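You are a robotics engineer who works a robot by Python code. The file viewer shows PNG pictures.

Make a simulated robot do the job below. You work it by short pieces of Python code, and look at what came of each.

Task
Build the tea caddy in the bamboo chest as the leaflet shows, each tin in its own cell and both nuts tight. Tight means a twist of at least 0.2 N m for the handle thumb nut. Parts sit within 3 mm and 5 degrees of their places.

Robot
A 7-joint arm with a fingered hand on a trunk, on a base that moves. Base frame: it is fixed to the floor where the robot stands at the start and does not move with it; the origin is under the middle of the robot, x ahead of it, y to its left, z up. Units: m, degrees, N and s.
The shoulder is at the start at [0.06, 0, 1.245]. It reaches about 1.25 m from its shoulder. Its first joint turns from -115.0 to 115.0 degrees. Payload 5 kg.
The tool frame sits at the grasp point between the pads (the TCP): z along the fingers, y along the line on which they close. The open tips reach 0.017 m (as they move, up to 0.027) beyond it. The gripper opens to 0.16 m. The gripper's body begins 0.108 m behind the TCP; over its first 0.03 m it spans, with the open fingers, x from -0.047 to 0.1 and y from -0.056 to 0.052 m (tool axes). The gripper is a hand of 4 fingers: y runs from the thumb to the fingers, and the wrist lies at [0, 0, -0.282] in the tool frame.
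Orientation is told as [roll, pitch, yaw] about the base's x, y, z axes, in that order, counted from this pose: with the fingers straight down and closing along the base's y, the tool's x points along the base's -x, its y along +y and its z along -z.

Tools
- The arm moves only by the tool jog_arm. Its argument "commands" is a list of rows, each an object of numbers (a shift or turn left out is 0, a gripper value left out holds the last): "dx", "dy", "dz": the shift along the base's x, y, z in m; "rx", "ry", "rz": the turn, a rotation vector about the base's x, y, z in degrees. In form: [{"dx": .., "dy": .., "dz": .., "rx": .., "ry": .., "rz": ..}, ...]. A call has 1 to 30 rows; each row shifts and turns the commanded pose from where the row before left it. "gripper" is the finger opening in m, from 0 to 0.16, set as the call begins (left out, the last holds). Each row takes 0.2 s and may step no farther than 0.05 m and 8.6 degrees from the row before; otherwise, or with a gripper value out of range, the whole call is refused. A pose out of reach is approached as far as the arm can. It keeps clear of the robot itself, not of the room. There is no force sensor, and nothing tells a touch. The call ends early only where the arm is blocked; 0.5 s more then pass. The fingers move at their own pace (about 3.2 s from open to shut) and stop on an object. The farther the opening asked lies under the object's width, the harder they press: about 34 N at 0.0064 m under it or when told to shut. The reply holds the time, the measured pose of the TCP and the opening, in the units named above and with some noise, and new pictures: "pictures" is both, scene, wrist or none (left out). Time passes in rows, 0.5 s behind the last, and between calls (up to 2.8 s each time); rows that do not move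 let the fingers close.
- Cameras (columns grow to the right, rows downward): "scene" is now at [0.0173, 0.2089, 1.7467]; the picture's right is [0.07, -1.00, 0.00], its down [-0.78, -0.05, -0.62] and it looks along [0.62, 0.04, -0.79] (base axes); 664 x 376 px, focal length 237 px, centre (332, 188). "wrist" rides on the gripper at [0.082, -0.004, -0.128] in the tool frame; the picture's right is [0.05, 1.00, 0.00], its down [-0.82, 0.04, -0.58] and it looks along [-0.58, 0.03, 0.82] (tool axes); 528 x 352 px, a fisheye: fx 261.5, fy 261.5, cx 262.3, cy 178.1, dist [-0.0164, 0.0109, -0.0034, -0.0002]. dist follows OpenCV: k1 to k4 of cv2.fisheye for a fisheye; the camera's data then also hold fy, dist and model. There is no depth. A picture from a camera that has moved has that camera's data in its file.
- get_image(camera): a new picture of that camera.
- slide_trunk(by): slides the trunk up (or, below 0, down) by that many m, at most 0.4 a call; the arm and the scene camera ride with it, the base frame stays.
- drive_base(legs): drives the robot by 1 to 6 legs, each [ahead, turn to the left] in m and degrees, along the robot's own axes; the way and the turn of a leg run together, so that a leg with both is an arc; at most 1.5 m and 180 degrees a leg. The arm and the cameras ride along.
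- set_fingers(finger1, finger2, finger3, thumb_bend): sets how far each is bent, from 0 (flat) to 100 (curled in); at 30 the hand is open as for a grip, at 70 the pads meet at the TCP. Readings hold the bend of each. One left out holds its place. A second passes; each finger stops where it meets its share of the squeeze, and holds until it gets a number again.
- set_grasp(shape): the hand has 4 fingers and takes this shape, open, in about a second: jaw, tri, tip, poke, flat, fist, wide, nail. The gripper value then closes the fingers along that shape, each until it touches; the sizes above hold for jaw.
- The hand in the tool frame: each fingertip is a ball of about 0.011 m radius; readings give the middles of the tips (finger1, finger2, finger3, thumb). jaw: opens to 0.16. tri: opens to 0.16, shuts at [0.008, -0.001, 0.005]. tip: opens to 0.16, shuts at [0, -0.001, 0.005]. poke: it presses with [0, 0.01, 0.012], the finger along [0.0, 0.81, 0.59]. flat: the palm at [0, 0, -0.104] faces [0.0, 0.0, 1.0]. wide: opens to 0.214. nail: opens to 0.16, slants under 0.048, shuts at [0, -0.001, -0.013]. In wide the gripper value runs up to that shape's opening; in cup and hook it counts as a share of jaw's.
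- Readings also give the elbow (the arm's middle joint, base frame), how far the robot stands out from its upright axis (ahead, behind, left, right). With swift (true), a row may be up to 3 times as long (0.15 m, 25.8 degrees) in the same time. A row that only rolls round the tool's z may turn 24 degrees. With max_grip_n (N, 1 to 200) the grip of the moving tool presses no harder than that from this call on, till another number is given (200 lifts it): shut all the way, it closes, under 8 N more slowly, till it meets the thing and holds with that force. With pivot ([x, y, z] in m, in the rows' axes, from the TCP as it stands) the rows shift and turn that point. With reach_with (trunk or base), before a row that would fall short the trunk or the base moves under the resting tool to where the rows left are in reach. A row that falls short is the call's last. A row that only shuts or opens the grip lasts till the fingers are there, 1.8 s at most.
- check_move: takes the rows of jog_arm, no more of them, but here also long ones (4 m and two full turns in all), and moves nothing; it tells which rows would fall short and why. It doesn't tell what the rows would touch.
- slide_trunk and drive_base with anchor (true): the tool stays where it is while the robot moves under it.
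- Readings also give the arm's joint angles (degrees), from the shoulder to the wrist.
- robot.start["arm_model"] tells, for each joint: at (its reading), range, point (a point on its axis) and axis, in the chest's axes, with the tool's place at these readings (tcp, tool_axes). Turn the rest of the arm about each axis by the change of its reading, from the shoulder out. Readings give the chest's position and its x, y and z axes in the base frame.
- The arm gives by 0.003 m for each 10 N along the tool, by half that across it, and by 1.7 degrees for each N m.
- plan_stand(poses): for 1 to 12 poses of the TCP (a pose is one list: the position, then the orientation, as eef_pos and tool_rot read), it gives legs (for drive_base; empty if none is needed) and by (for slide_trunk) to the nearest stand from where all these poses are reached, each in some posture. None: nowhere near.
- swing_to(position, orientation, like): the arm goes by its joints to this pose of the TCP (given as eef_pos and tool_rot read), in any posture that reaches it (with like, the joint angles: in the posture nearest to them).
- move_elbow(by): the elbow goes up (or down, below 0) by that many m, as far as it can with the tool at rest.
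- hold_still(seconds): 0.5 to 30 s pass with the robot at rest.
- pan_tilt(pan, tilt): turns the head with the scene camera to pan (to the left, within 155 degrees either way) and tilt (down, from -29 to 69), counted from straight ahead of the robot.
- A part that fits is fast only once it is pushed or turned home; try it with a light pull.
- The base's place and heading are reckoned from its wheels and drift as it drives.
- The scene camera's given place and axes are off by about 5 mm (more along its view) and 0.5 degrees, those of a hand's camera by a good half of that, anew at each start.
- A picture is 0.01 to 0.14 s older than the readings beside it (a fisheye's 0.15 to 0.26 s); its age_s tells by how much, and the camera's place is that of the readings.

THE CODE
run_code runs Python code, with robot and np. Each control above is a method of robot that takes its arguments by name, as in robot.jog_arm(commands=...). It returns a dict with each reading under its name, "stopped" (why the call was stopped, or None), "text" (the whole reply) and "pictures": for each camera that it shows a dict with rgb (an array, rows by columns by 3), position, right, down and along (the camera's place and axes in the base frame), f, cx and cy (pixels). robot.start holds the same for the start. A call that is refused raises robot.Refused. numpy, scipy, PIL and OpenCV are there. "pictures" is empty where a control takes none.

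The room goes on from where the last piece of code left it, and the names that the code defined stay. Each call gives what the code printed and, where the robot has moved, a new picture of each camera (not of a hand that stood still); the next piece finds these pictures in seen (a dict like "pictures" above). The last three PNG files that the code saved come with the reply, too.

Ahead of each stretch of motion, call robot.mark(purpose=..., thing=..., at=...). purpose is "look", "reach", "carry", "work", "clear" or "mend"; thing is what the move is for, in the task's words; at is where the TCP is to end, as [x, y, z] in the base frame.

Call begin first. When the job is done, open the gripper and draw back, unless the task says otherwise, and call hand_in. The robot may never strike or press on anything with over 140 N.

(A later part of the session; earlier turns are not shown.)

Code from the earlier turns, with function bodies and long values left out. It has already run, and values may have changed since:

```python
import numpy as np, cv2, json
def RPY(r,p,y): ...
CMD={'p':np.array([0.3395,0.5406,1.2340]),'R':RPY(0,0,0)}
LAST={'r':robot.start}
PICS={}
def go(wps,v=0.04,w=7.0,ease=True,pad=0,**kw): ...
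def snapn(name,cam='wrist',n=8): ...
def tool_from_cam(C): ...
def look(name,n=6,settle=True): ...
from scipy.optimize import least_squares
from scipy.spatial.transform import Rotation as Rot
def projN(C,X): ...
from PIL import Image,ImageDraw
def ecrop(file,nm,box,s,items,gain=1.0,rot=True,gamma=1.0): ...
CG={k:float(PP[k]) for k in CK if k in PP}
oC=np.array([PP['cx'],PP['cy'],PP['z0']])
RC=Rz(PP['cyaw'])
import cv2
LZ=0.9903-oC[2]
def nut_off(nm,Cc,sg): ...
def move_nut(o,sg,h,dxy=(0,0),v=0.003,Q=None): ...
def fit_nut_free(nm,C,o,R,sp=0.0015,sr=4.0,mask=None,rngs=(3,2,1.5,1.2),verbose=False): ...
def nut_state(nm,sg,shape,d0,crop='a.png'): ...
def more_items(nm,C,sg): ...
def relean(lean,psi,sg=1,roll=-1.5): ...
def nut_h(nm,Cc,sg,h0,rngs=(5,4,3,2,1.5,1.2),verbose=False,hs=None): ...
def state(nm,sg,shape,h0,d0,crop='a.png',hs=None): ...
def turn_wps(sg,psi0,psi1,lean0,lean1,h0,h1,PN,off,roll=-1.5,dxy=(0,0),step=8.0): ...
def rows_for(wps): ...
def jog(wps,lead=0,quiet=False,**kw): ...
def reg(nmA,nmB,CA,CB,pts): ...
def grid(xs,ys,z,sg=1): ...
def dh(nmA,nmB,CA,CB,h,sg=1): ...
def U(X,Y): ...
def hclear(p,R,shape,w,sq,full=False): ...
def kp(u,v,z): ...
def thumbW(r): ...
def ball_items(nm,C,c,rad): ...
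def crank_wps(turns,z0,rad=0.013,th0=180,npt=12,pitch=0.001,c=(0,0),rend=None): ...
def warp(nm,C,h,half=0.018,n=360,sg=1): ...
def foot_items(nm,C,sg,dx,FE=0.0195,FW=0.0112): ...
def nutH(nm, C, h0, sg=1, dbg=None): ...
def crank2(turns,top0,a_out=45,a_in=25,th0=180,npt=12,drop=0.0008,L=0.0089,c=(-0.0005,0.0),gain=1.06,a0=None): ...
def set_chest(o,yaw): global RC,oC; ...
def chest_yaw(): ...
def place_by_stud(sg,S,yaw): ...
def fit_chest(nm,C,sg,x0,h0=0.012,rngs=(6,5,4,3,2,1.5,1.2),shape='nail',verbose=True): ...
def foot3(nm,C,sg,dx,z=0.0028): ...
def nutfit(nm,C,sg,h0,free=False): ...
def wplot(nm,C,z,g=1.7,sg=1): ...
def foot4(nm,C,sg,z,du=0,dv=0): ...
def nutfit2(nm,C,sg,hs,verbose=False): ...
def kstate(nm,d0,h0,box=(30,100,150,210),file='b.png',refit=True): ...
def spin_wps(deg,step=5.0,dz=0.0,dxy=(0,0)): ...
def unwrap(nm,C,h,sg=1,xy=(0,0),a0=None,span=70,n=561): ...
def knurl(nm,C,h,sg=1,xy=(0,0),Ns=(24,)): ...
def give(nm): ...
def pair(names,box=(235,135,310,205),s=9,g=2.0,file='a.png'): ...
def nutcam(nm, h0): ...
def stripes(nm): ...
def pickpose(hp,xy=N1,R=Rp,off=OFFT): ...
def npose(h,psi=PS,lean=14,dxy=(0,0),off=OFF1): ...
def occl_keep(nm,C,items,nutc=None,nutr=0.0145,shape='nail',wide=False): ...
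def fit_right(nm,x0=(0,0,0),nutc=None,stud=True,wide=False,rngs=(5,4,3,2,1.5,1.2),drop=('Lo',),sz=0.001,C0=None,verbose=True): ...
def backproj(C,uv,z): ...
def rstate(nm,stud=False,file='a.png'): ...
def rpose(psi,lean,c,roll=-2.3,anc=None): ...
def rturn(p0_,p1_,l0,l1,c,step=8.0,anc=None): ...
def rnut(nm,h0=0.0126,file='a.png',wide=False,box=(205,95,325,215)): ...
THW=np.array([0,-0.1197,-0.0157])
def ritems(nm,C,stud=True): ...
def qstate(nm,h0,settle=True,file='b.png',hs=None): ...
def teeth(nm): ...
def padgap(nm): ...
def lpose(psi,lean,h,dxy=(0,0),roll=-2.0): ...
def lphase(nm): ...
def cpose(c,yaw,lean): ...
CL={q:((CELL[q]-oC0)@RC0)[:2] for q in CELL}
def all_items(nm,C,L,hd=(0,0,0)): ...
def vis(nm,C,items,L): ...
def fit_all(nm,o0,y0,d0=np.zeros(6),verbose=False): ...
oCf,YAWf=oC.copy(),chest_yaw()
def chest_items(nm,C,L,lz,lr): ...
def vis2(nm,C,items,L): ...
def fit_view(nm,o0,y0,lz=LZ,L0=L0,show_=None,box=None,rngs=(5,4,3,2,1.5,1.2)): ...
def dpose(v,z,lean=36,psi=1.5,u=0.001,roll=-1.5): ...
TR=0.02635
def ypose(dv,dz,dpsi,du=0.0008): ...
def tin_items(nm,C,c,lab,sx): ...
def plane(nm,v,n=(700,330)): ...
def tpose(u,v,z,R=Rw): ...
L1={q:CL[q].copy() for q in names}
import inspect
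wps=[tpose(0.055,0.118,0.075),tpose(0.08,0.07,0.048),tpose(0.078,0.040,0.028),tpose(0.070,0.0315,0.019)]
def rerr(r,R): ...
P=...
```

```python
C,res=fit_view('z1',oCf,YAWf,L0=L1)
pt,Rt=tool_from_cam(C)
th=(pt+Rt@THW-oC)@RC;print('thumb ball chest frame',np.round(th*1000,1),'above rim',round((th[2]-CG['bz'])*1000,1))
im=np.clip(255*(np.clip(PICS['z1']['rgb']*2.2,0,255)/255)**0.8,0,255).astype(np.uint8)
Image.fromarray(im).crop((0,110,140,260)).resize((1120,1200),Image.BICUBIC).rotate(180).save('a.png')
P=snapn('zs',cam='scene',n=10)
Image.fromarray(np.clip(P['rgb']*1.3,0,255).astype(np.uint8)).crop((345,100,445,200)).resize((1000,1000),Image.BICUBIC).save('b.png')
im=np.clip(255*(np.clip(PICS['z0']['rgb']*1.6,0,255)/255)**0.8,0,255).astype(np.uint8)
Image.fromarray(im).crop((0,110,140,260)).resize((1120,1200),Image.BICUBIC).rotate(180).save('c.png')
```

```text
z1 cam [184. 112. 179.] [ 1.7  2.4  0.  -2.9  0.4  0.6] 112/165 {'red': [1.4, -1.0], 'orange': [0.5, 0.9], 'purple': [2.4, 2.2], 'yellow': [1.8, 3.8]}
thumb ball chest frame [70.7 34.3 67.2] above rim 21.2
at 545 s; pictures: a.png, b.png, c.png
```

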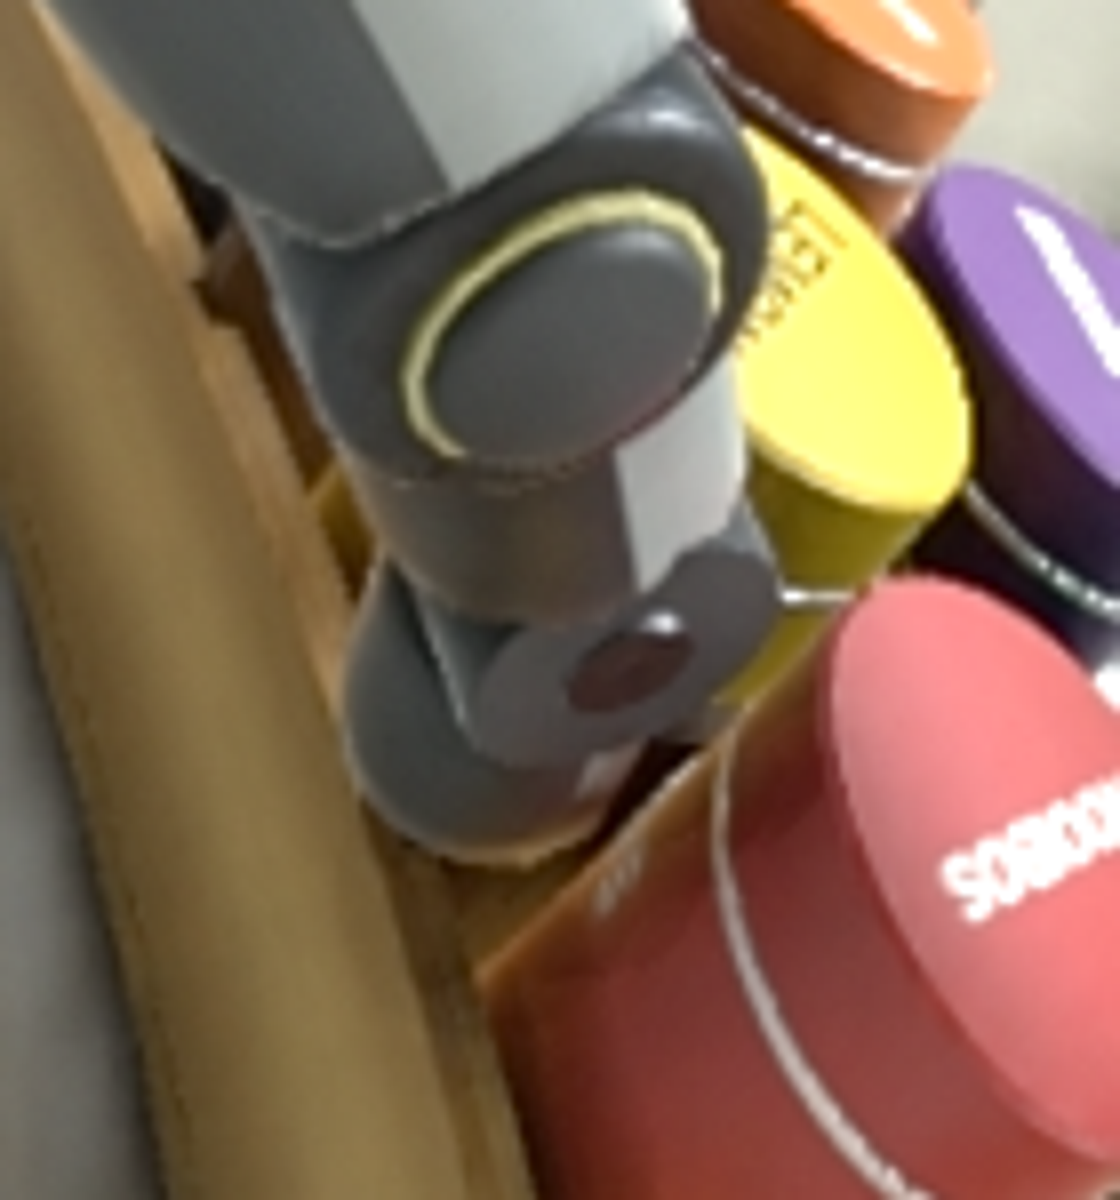

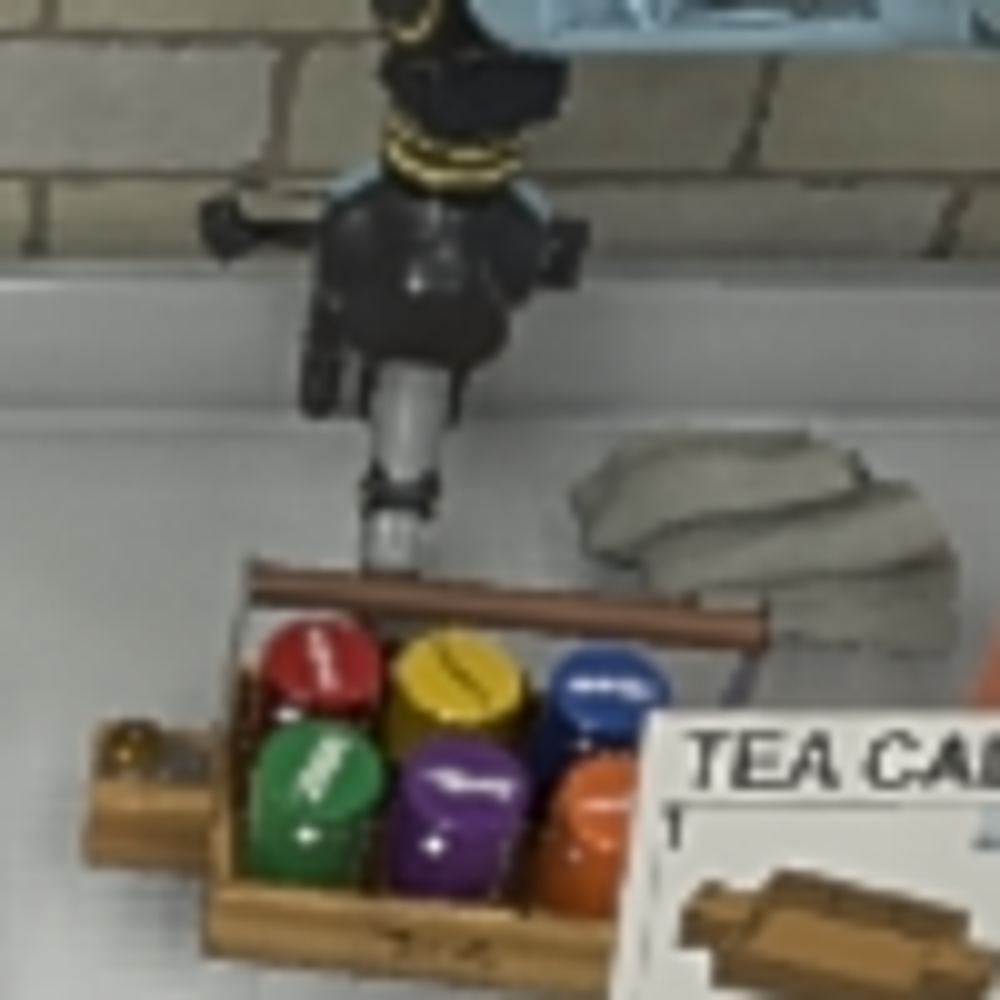

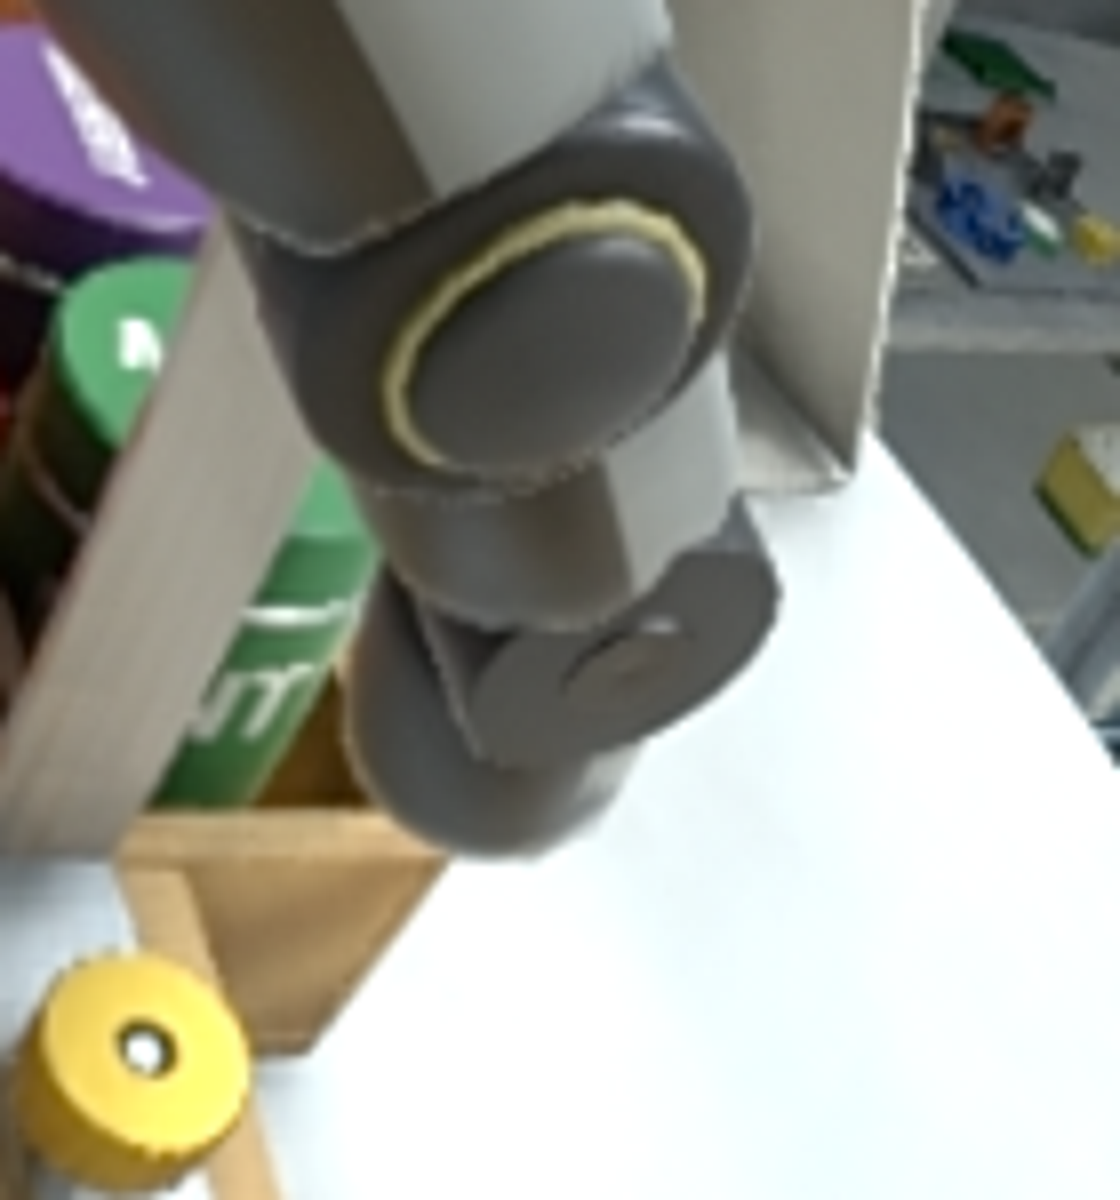

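```python
am=robot.start['arm_model']
print(am if not isinstance(am,dict) else {k:v for k,v in am.items()})
r=robot.check_move(commands=[dict(dx=0.0),dict(dx=-0.01),dict(dy=-0.01)]);print(r['text'])
# thumb joints in the picture: where do the thumb's parts lie?
C,res=fit_view('z1',oCf,YAWf,L0=L1)
print(res, C['position'])
```

```text
{'at': [-32.31, 20.5, 37.85, 102.87, -14.13, 61.43, -14.8], 'range': [[-112.0, 112.0], [-18.0, 155.0], [-147.0, 147.0], [2.0, 147.0], [-164.0, 164.0], [-115.0, 115.0], [-172.0, 172.0]], 'point': [[0.06, -0.0003, -0.0999], [0.06, -0.0003, 0.0001], [0.1043, 0.0277, 0.1404], [0.2205, 0.1325, 0.4558], [0.2688, 0.2744, 0.4221], [0.339, 0.5405, 0.2723], [0.3389, 0.5406, 0.2023]], 'axis': [[0.0, 0.0003, -1.0], [-0.5345, 0.8452, 0.0002], [0.2959, 0.1869, 0.9368], [-0.9078, 0.3601, 0.2149], [0.2238, 0.8494, -0.478], [-0.9669, 0.255, 0.0004], [-0.0003, 0.0004, -1.0]], 'slides': [False, False, False, False, False, False, False], 'tcp': [0.3389, 0.5406, -0.0094], 'tool_axes': [[-1.0, -0.0004, 0.0003], [-0.0004, 1.0, 0.0004], [-0.0003, 0.0004, -1.0]]}
every row is in reach
fingertips at the last pose, as now bent (base frame): [[0.942, 0.028, 0.949], [0.94, -0.002, 0.949], [0.938, -0.032, 0.949], [0.76, 0.01, 0.965]]
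z1 cam [184. 112. 179.] [ 1.7  2.4  0.  -2.9  0.4  0.6] 112/165 {'red': [1.4, -1.0], 'orange': [0.5, 0.9], 'purple': [2.4, 2.2], 'yellow': [1.8, 3.8]}
{'red': array([ 0.0014, -0.001 ]), 'orange': array([0.0005, 0.0009]), 'purple': array([0.0024, 0.0022]), 'yellow': array([0.0018, 0.0038])} [0.8942 0.092  1.0802]
at 545 s; pictures: scene, wrist
```

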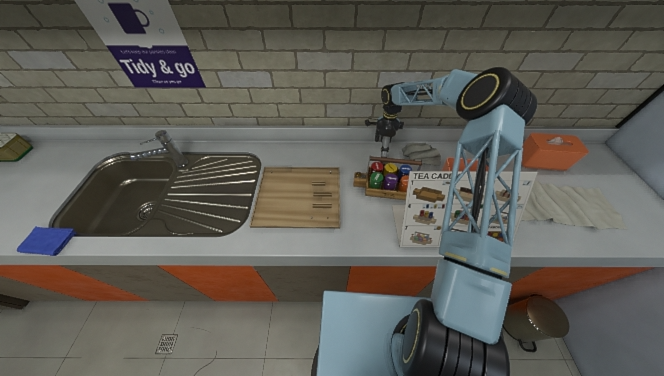

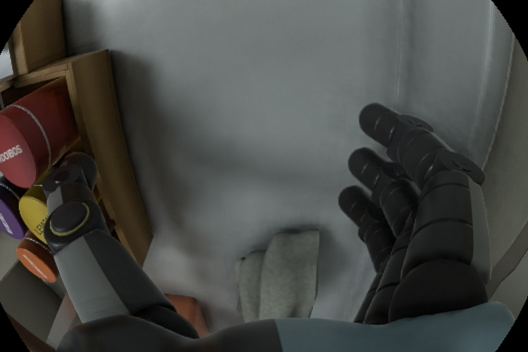

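```python
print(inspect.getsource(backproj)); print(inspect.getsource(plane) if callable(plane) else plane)
C,res=fit_view('z1',oCf,YAWf,L0=L1)
pt,Rt=tool_from_cam(C)
def ray(C,u,v):
    x=(u-C['cx'])/C['f'];y=(v-C['cy'])/C['fy'];td=np.hypot(x,y);k=C['dist'];th=td
    for _ in range(20): th=td/(1+k[0]*th**2+k[1]*th**4+k[2]*th**6+k[3]*th**8)
    return np.sin(th)*(x*C['right']+y*C['down'])/td+np.cos(th)*C['along']
def px(a,b): return (140-(a+0.5)/8-0.5, 260-(b+0.5)/8-0.5)
for lab,(a,b),xs in [('cover centre',(630,668),(0.010,0.013)),('plate back',(782,595),(0.008,0.012)),('plate top back',(740,500),(0.0,0.008)),('plate front',(478,720),(0.008,0.012)),('ball centre',(490,725),(0,)),('ball low',(500,862),(0,)),('mid cover',(565,335),(0.012,0.016)),('mid back',(768,210),(0,0.01)),('link back',(748,470),(0,0.005))]:
    d=ray(C,*px(a,b));o=C['position']
    for x in xs:
        t=(x-(o-pt)@Rt[:,0])/(d@Rt[:,0]);X=o+t*d;Xt=(X-pt)@Rt;Xc=(X-oC)@RC
        print(lab,x,'tool',np.round(Xt*1000,1),'chest',np.round(Xc*1000,1),'d red %.1f d yel %.1f'%(np.hypot(Xc[0]-0.032,Xc[1]-0.0612)*1000-26.35,np.hypot(Xc[0]-0.0315,Xc[1]-0.0035)*1000-26.35))
items=[]
th=pt+Rt@THW
dirv=(th-C['position']);dirv/=np.linalg.norm(dirv);e1=np.cross(dirv,[0,0,1]);e1/=np.linalg.norm(e1);e2=np.cross(dirv,e1)
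A=np.linspace(0,2*np.pi,40);X=th+0.0124*(np.cos(A)[:,None]*e1+np.sin(A)[:,None]*e2)
items.append(('z1',C,X,X,'b'))
for z in (0.089,0.077,0.046):
    for c in ((0.032,0.0615),(0.0325,0.0035)):
        X=oC+np.c_[c[0]+TR*np.cos(A),c[1]+TR*np.sin(A),z+0*A]@RC.T;items.append(('z1',C,X,X,'t'))
for u in (CG['b'],CG['b']-CG['t']):
    X=oC+np.c_[u+0*A,np.linspace(-0.1,0.1,40),CG['H']+0*A]@RC.T;items.append(('z1',C,X,X,'t'))
ecrop('a.png','z1',(0,110,140,260),8,items,gain=2.2,gamma=0.8)
```

```text
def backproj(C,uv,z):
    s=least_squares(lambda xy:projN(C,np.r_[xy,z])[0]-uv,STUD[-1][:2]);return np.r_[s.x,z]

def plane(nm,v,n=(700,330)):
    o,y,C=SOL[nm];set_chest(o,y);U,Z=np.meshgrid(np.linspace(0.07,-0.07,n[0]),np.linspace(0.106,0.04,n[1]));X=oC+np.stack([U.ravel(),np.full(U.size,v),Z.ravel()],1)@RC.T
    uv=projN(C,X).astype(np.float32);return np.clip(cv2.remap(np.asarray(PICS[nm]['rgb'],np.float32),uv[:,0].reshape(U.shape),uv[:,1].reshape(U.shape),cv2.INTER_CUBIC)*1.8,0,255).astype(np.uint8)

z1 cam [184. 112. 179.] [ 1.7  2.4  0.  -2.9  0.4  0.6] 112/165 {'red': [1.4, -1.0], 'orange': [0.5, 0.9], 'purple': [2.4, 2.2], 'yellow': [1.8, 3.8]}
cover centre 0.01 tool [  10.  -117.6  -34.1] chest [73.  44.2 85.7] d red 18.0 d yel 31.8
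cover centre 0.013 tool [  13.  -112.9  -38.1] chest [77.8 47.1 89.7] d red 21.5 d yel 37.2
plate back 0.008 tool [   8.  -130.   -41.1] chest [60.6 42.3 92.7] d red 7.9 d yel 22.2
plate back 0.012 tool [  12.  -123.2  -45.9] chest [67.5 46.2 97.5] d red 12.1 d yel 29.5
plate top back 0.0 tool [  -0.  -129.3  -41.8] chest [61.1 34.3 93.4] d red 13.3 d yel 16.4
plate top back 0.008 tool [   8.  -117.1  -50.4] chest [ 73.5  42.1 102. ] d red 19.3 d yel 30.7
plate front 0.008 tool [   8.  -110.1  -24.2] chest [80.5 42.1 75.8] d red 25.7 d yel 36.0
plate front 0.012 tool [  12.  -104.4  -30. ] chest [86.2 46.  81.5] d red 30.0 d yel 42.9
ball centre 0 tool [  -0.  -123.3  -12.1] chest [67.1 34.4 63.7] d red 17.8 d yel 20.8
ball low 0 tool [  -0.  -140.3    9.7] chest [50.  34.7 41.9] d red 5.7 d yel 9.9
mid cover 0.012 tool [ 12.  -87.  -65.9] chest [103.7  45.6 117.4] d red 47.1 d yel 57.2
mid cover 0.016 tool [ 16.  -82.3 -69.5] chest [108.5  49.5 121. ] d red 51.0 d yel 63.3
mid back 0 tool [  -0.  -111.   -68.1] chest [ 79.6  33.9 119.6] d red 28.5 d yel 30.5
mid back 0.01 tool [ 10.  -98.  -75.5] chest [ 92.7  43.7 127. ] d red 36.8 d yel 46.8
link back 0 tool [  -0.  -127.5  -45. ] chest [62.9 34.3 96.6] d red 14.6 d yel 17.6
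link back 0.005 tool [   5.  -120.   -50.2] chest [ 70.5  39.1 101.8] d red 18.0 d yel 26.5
at 545 s; pictures: a.png
```

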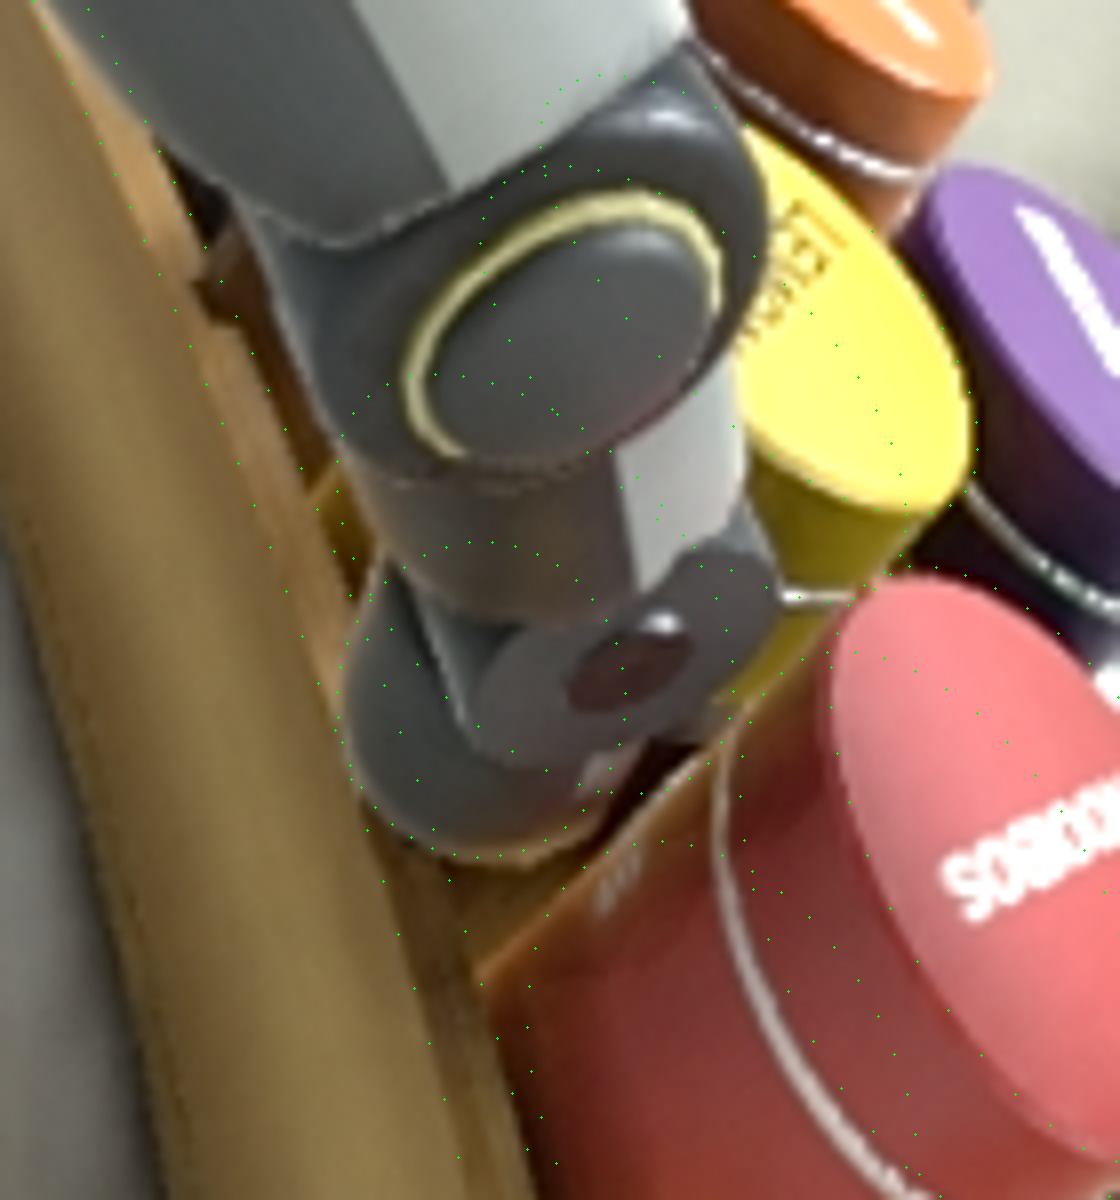

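```python
set_chest(oCf+np.array([0.0005,0.001,0]),YAWf)
wps=[tpose(0.070,0.0315,0.030)]
robot.mark(purpose='mend',thing='yellow tin',at=[float(x) for x in wps[-1][0]])
r=go(wps,v=0.006,w=5)
look('z2',n=8);print(rerr(LAST['r'],CMD['R']),give('z2'),give('z1'),LAST['r']['fingertips'])
C,res=fit_view('z2',oCf,YAWf,L0=L1,show_='a.png',box=(0,40,270,300))
pt,Rt=tool_from_cam(C)
th=(pt+Rt@THW-oC)@RC;print('thumb ball chest frame',np.round(th*1000,1),'above rim',round((th[2]-CG['bz'])*1000,1))
im=np.clip(255*(np.clip(PICS['z2']['rgb']*2.2,0,255)/255)**0.8,0,255).astype(np.uint8)
Image.fromarray(im).crop((0,110,140,260)).resize((1120,1200),Image.BICUBIC).rotate(180).save('b.png')
```

```text
t 545.9 pos [0.8894, 0.012, 0.9654] rot [1.8, -0.3, -94.1] w 0.1687 | err mm [ 1.2  2.8 -1.3] | q [18.8, 60.2, 36.0, 73.6, -38.2, 56.3, 27.6] | stopped None
[-0.1926  0.1136 -0.0524] [-0.13  0.15 -0.07] [ 0.09  1.7  -0.96] [[0.0288, 0.0613, 0.0059], [0.0002, 0.061, 0.0062], [-0.0302, 0.061, 0.0057], [0.0005, -0.1188, -0.0172]]
z2 cam [179. 110. 186.] [ 1.1  2.8  0.1 -3.4  0.5  0.5] 113/166 {'red': [1.5, -0.8], 'orange': [1.3, 1.1], 'purple': [2.7, 2.4], 'yellow': [2.1, 4.1]}
thumb ball chest frame [69.2 31.  71.1] above rim 25.1
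at 546 s; pictures: scene, wrist, a.png, b.png
```

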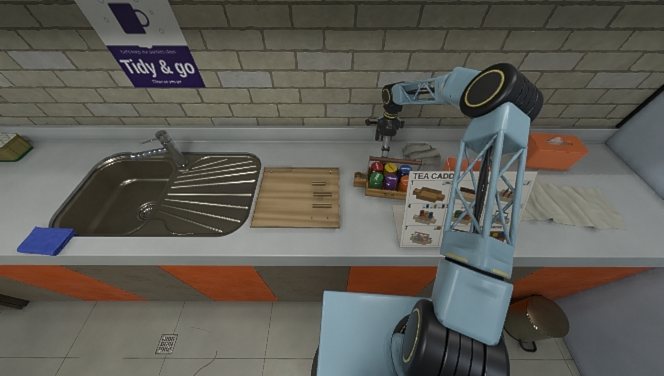

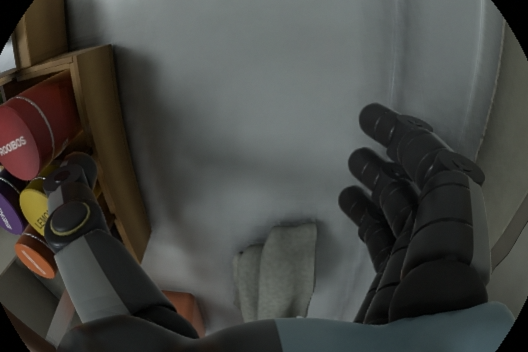

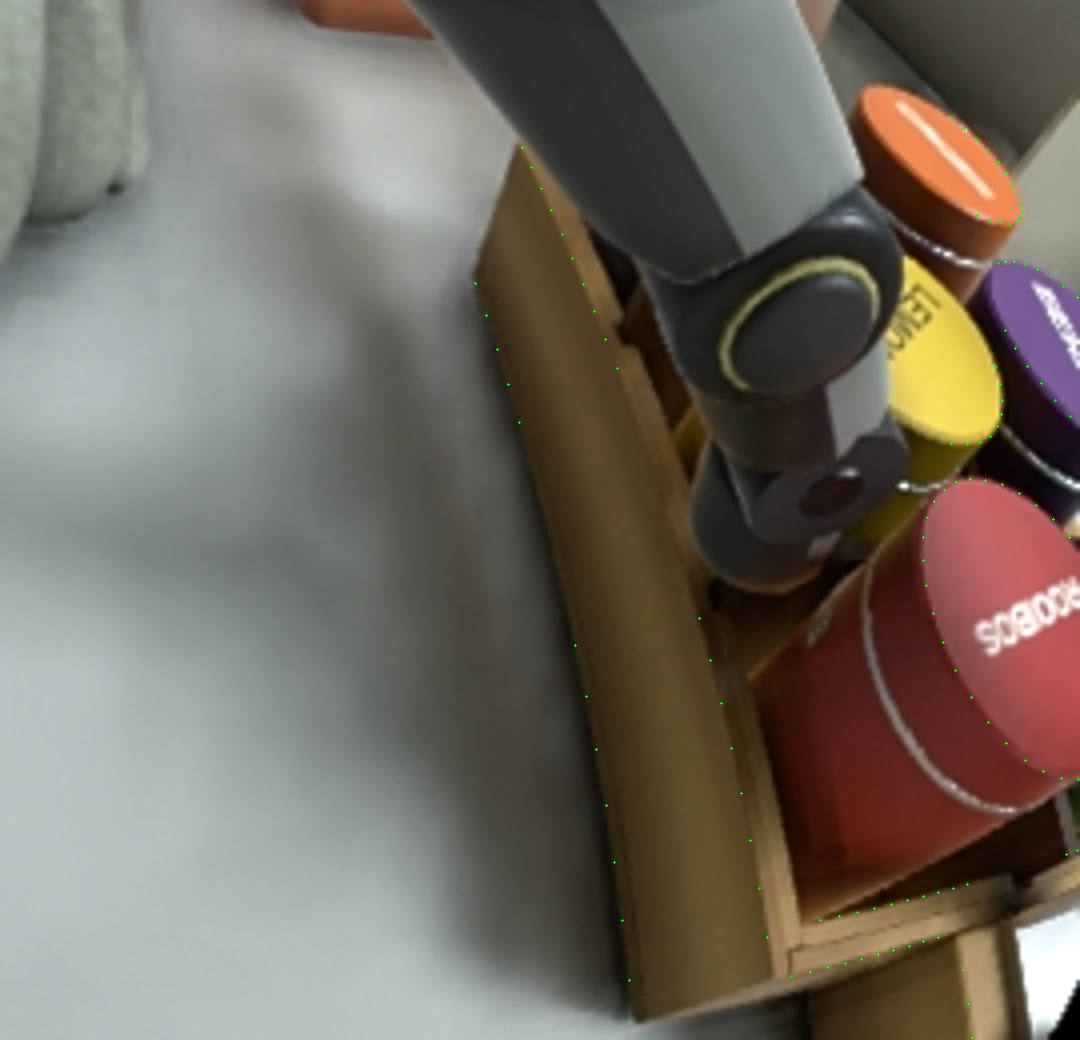

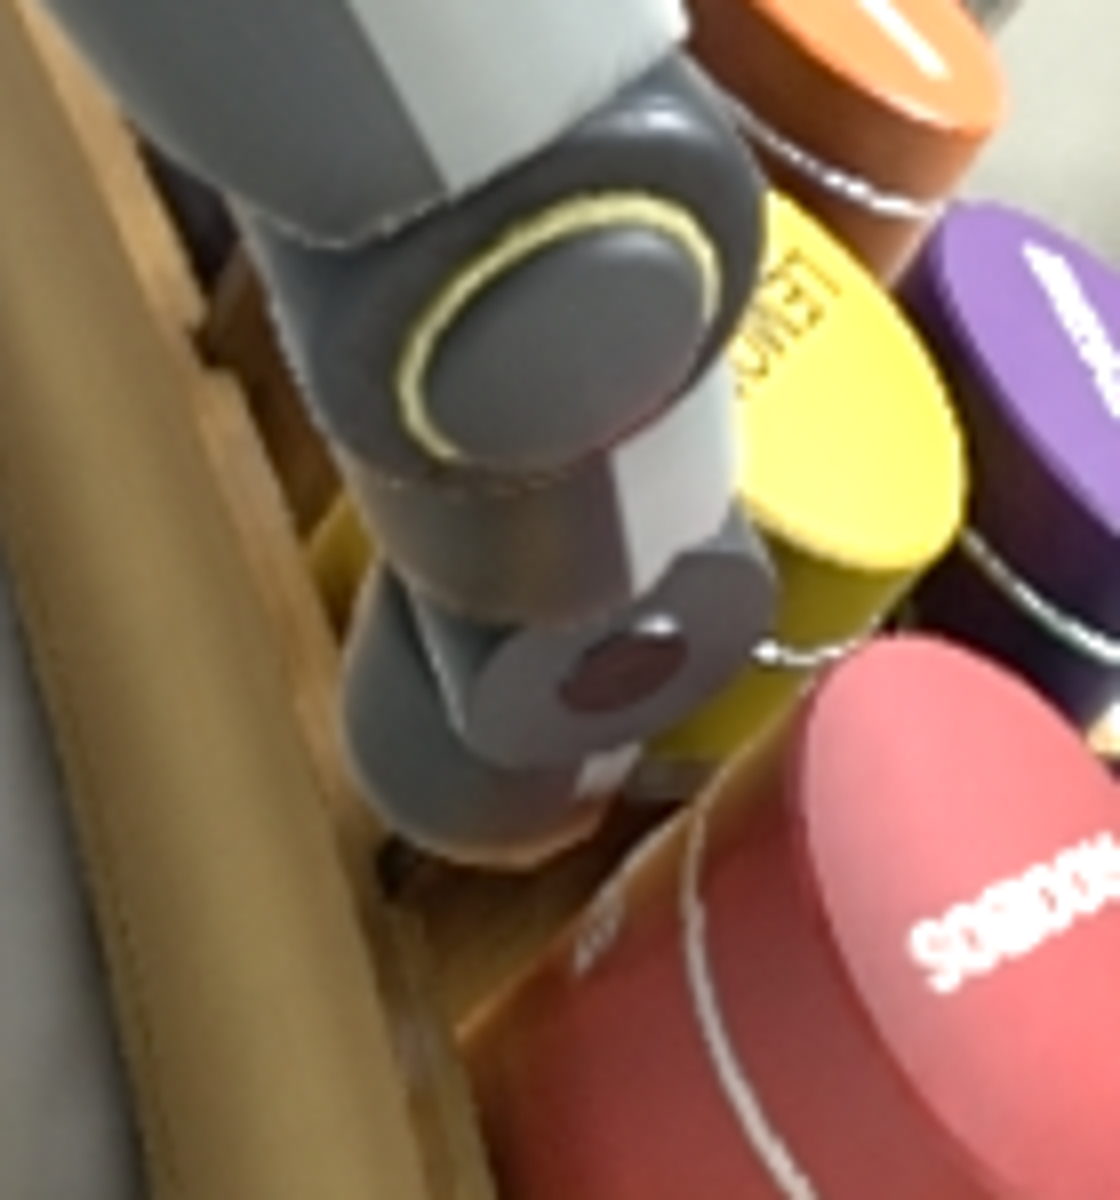

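```python
def tstate(nm,show_='a.png'):
    look(nm,n=8);print('give',give(nm))
    C,res=fit_view(nm,oCf,YAWf,L0=L1,show_=show_,box=(0,40,270,300))
    pt,Rt=tool_from_cam(C)
    th=(pt+Rt@THW-oC)@RC;print('thumb',np.round(th*1000,1),'above rim',round((th[2]-CG['bz'])*1000,1),{q:round(np.hypot(*(th[:2]-CL[q]-res[q]))*1000-38.75,1) for q in ('red','yellow') if q in res})
    set_chest(oCf+np.array([0.0005,0.001,0]),YAWf)
    return C,res
set_chest(oCf+np.array([0.0005,0.001,0]),YAWf)
wps=[tpose(0.0615,0.0348,0.030)]
robot.mark(purpose='mend',thing='yellow tin',at=[float(x) for x in wps[-1][0]])
r=go(wps,v=0.004,w=5)
C,res=tstate('z3')
```

```text
t 547.3 pos [0.8811, 0.0147, 0.9638] rot [1.9, -0.3, -94.0] w 0.1688 | err mm [ 1.2  1.7 -2.9] | q [19.0, 59.3, 35.8, 75.6, -38.2, 55.1, 28.3] | stopped None
give [-0.17  0.13 -0.02]
z3 cam [170. 114. 186.] [ 1.3  3.9 -0.  -1.9  0.5  0.6] 100/151 {'red': [0.2, -0.3], 'orange': [0.1, -0.1], 'purple': [2.2, 2.2]}
thumb [60.6 34.2 71.5] above rim 25.5 {'red': np.float64(1.9)}
at 548 s; pictures: scene, wrist, a.png
```

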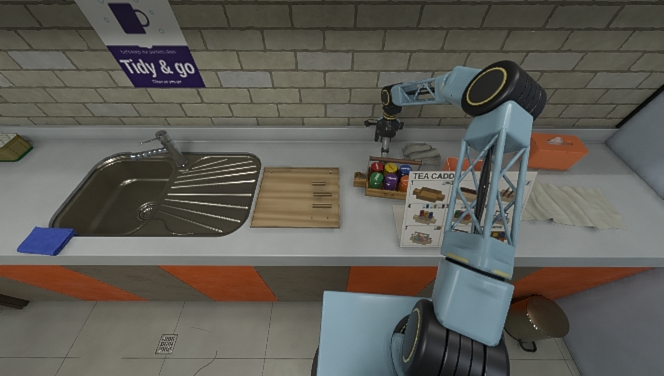

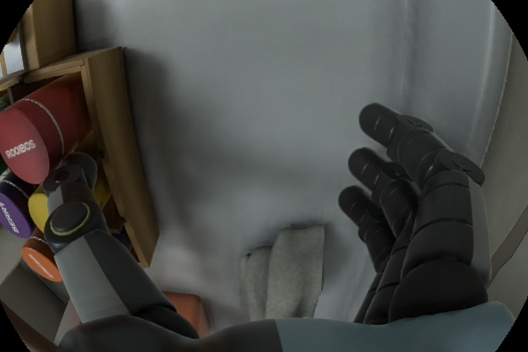

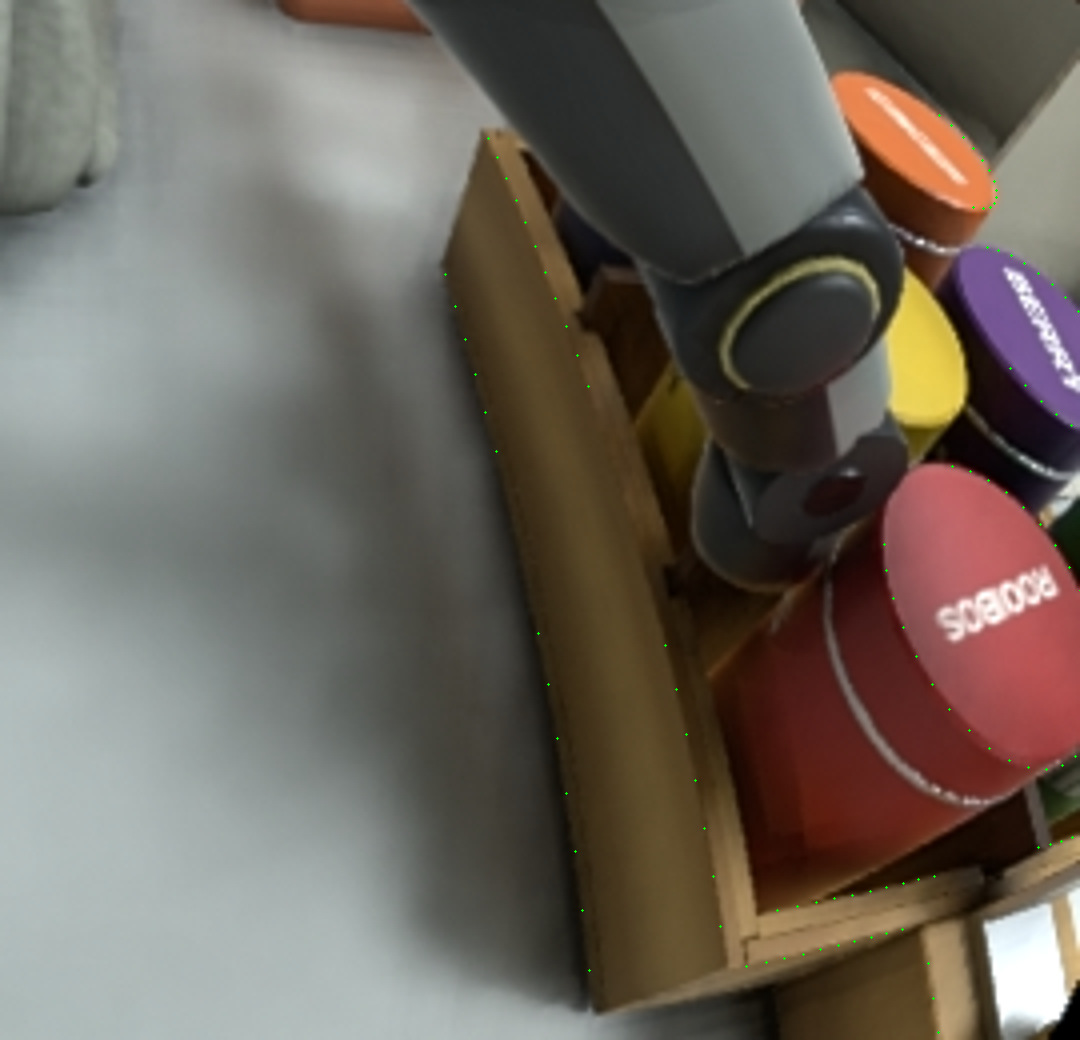

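```python
from scipy.ndimage import map_coordinates,gaussian_filter1d
def rect(nm,C,z=LZ,ur=(0.07,-0.07),vr=(0.1,-0.1),s=4000):
    U,V=np.meshgrid(np.arange(ur[0],ur[1],-1/s),np.arange(vr[1],vr[0],1/s));X=oC+np.stack([U.ravel(),V.ravel(),np.full(U.size,z)],1)@RC.T
    uv=projN(C,X).astype(np.float32);return np.clip(cv2.remap(np.asarray(PICS[nm]['rgb'],np.float32),uv[:,0].reshape(U.shape),uv[:,1].reshape(U.shape),cv2.INTER_CUBIC)*2,0,255).astype(np.uint8)
def lidedge(nm,C,q,angs,c0=None,r0=0.02568):
    c=CL[q] if c0 is None else c0;out=[];rs=np.linspace(r0-0.007,r0+0.007,113)
    im=np.asarray(PICS[nm]['rgb'],float)
    for a in np.radians(angs):
        X=oC+np.c_[c[0]+rs*np.cos(a),c[1]+rs*np.sin(a),np.full(len(rs),LZ)]@RC.T;uv=projN(C,X)
        pr=np.stack([map_coordinates(im[...,k],[uv[:,1],uv[:,0]],order=3) for k in range(3)],1)
        g=np.linalg.norm(gaussian_filter1d(pr,3,axis=0,order=1,mode='nearest'),axis=1);i=np.argmax(g[4:-4])+4
        out.append(rs[i]-r0)
    return np.array(out)
def lidfit(nm,C,q,angs):
    e=lidedge(nm,C,q,angs);A=np.c_[np.cos(np.radians(angs)),np.sin(np.radians(angs))]
    x=least_squares(lambda x:(A@x+np.sqrt(0.02568**2-(A[:,1]*x[0]-A[:,0]*x[1])**2)-0.02568-e)*1000,[0,0],loss='soft_l1',f_scale=0.2,x_scale=0.001)
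    return x.x*1000,np.median(np.abs(x.fun))
ARC={'yellow':np.arange(85,200,5),'purple':np.r_[np.arange(-90,60,5)],'red':np.arange(-140,70,5),'orange':np.arange(60,200,5)}
ims=[]
for nm in ['z0','z2','z3']:
    C,res=fit_view(nm,oCf,YAWf,L0=L1);ims.append(rect(nm,C))
    print({q:(np.round(lidfit(nm,C,q,ARC[q])[0],1).tolist(),round(lidfit(nm,C,q,ARC[q])[1],2)) for q in ARC})
    print(np.round(lidedge(nm,C,'yellow',ARC['yellow'])*1000,1))
Image.fromarray(np.hstack(ims)).save('a.png')
```

```text
z0 cam [107. 244. 231.] [ 0.5  1.9 -0.2 -0.3  0.2  0.2] 247/259 {'green': [1.4, -2.4], 'red': [0.5, -1.8], 'orange': [-0.5, 0.8], 'blue': [0.7, 2.0], 'purple': [1.5, 1.6], 'yellow': [-0.3, 4.2]}
{'yellow': ([-0.3, 4.7], np.float64(0.24)), 'purple': ([1.6, 1.1], np.float64(0.43)), 'red': ([0.8, -2.1], np.float64(0.61)), 'orange': ([-1.1, -1.4], np.float64(2.2))}
[ 4.7  4.4  4.5  5.1  5.2  4.7  4.2  4.   3.2  5.2  3.7  3.1  2.6  2.   1.6  1.3  0.9  0.8  0.4  0.  -0.6 -0.9 -1. ]
z2 cam [179. 110. 186.] [ 1.1  2.8  0.1 -3.4  0.5  0.5] 113/166 {'red': [1.5, -0.8], 'orange': [1.3, 1.1], 'purple': [2.7, 2.4], 'yellow': [2.1, 4.1]}
{'yellow': ([1.5, 3.7], np.float64(0.28)), 'purple': ([2.8, -0.8], np.float64(1.27)), 'red': ([1.6, -0.9], np.float64(0.26)), 'orange': ([1.6, 2.1], np.float64(0.59))}
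[ 4.2  4.   3.7  3.9  3.2  2.9  2.5  2.   1.6  1.3  0.9  0.4  0.4  0.6  0.  -0.6 -1.  -1.1 -1.  -1.1 -1.9 -1.6 -2.5]
z3 cam [170. 114. 186.] [ 1.3  3.9 -0.  -1.9  0.5  0.6] 100/151 {'red': [0.2, -0.3], 'orange': [0.1, -0.1], 'purple': [2.2, 2.2]}
{'yellow': ([1.1, 3.4], np.float64(0.27)), 'purple': ([2.0, -0.1], np.float64(1.0)), 'red': ([0.2, -0.5], np.float64(0.17)), 'orange': ([1.1, 1.6], np.float64(0.77))}
[ 3.9  3.7  3.5  3.5  3.4  2.7  2.5  2.   1.6  1.5  1.1  0.9  0.   0.3 -0.5  0.  -0.3 -0.5 -0.8 -1.3 -1.3 -1.8 -1.9]
at 548 s; pictures: a.png
```

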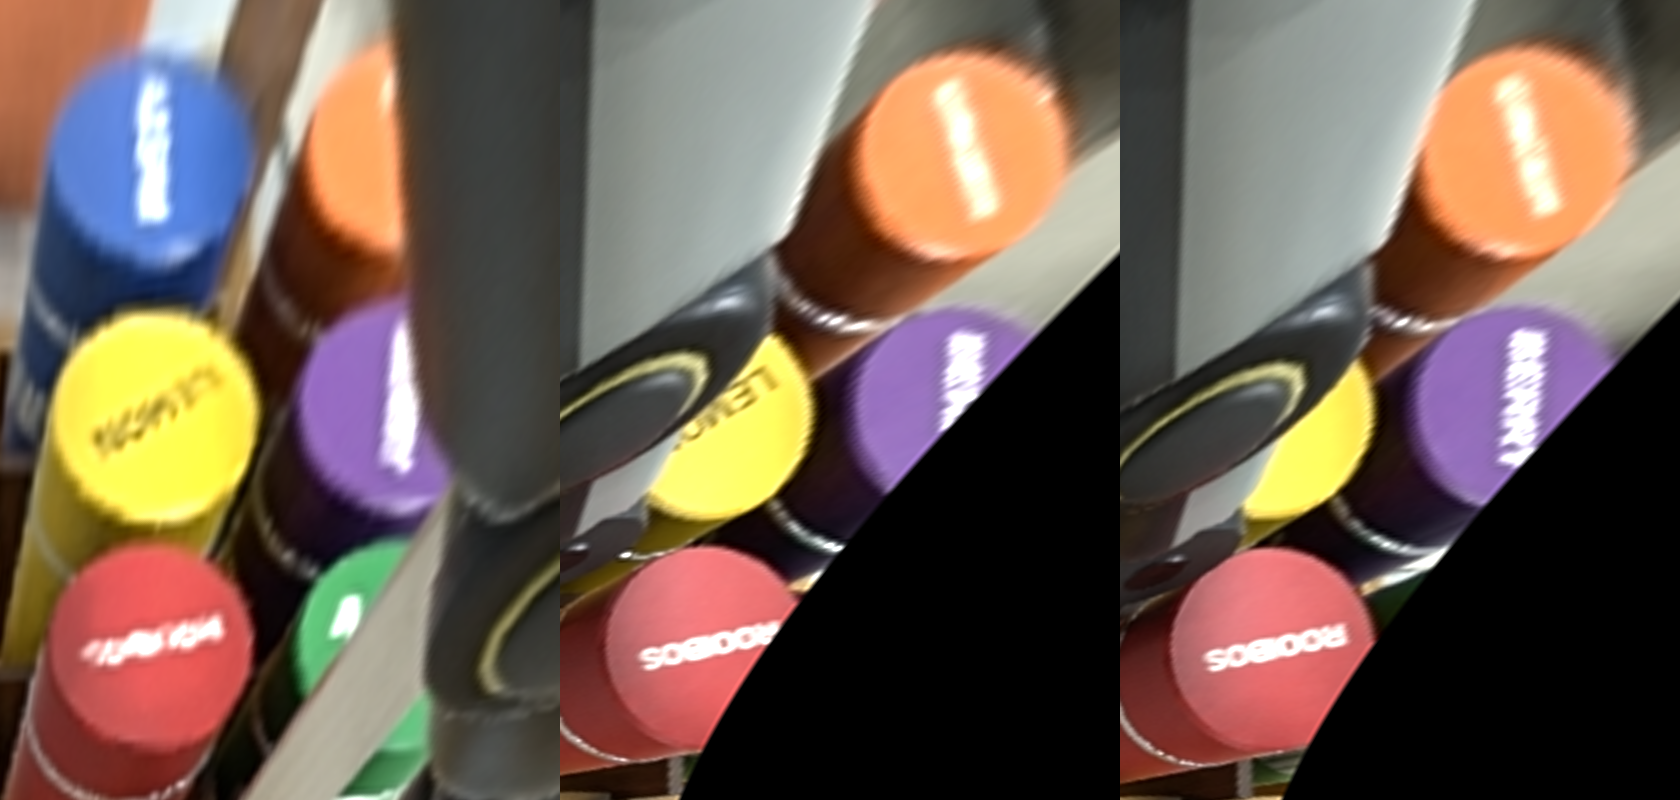

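```python
set_chest(oCf+np.array([0.0005,0.001,0]),YAWf)
wps=[tpose(0.0615,0.0318,0.030),tpose(0.0627,0.0277,0.0297)]
robot.mark(purpose='mend',thing='yellow tin',at=[float(x) for x in wps[-1][0]])
r=go(wps,v=0.002,w=5)
C,res=tstate('z4')
ims=[]
for nm in ['z3','z4']:
    C,res=fit_view(nm,oCf,YAWf,L0=L1);ims.append(rect(nm,C))
    print({q:(np.round(lidfit(nm,C,q,ARC[q])[0],1).tolist(),round(lidfit(nm,C,q,ARC[q])[1],2)) for q in ARC})
    print(np.round(lidedge(nm,C,'yellow',ARC['yellow'])*1000,1))
Image.fromarray(np.hstack(ims)).save('b.png')
```

```text
t 549.0 pos [0.8818, 0.0084, 0.9638] rot [1.8, -0.2, -94.0] w 0.169 | err mm [ 1.2  2.5 -2.6] | q [19.4, 59.4, 35.7, 75.4, -38.1, 55.2, 27.8] | stopped None
give [-0.11  0.15 -0.05]
z4 cam [171. 107. 185.] [ 1.3  2.7  0.  -2.4  0.4  0.6] 112/164 {'red': [0.5, -0.3], 'orange': [0.9, 0.9], 'purple': [2.4, 2.3], 'yellow': [1.8, 3.4]}
thumb [61.7 27.2 70.8] above rim 24.8 {'red': np.float64(7.6), 'yellow': np.float64(-1.7)}
z3 cam [170. 114. 186.] [ 1.3  3.9 -0.  -1.9  0.5  0.6] 100/151 {'red': [0.2, -0.3], 'orange': [0.1, -0.1], 'purple': [2.2, 2.2]}
{'yellow': ([1.1, 3.4], np.float64(0.27)), 'purple': ([2.0, -0.1], np.float64(1.0)), 'red': ([0.2, -0.5], np.float64(0.17)), 'orange': ([1.1, 1.6], np.float64(0.77))}
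[ 3.9  3.7  3.5  3.5  3.4  2.7  2.5  2.   1.6  1.5  1.1  0.9  0.   0.3 -0.5  0.  -0.3 -0.5 -0.8 -1.3 -1.3 -1.8 -1.9]
z4 cam [171. 107. 185.] [ 1.3  2.7  0.  -2.4  0.4  0.6] 112/164 {'red': [0.5, -0.3], 'orange': [0.9, 0.9], 'purple': [2.4, 2.3], 'yellow': [1.8, 3.4]}
{'yellow': ([1.3, 3.2], np.float64(0.14)), 'purple': ([2.9, -0.6], np.float64(0.93)), 'red': ([0.5, -0.4], np.float64(0.31)), 'orange': ([1.0, 1.9], np.float64(0.81))}
[ 3.5  3.2  3.1  3.4  2.7  2.5  2.1  1.6  1.6  1.4  1.   0.6 -0.4 -0.1 -1.  -0.3 -0.6 -0.8 -0.8 -1.5 -1.5 -1.5 -2.1]
at 550 s; pictures: scene, wrist, a.png, b.png
```

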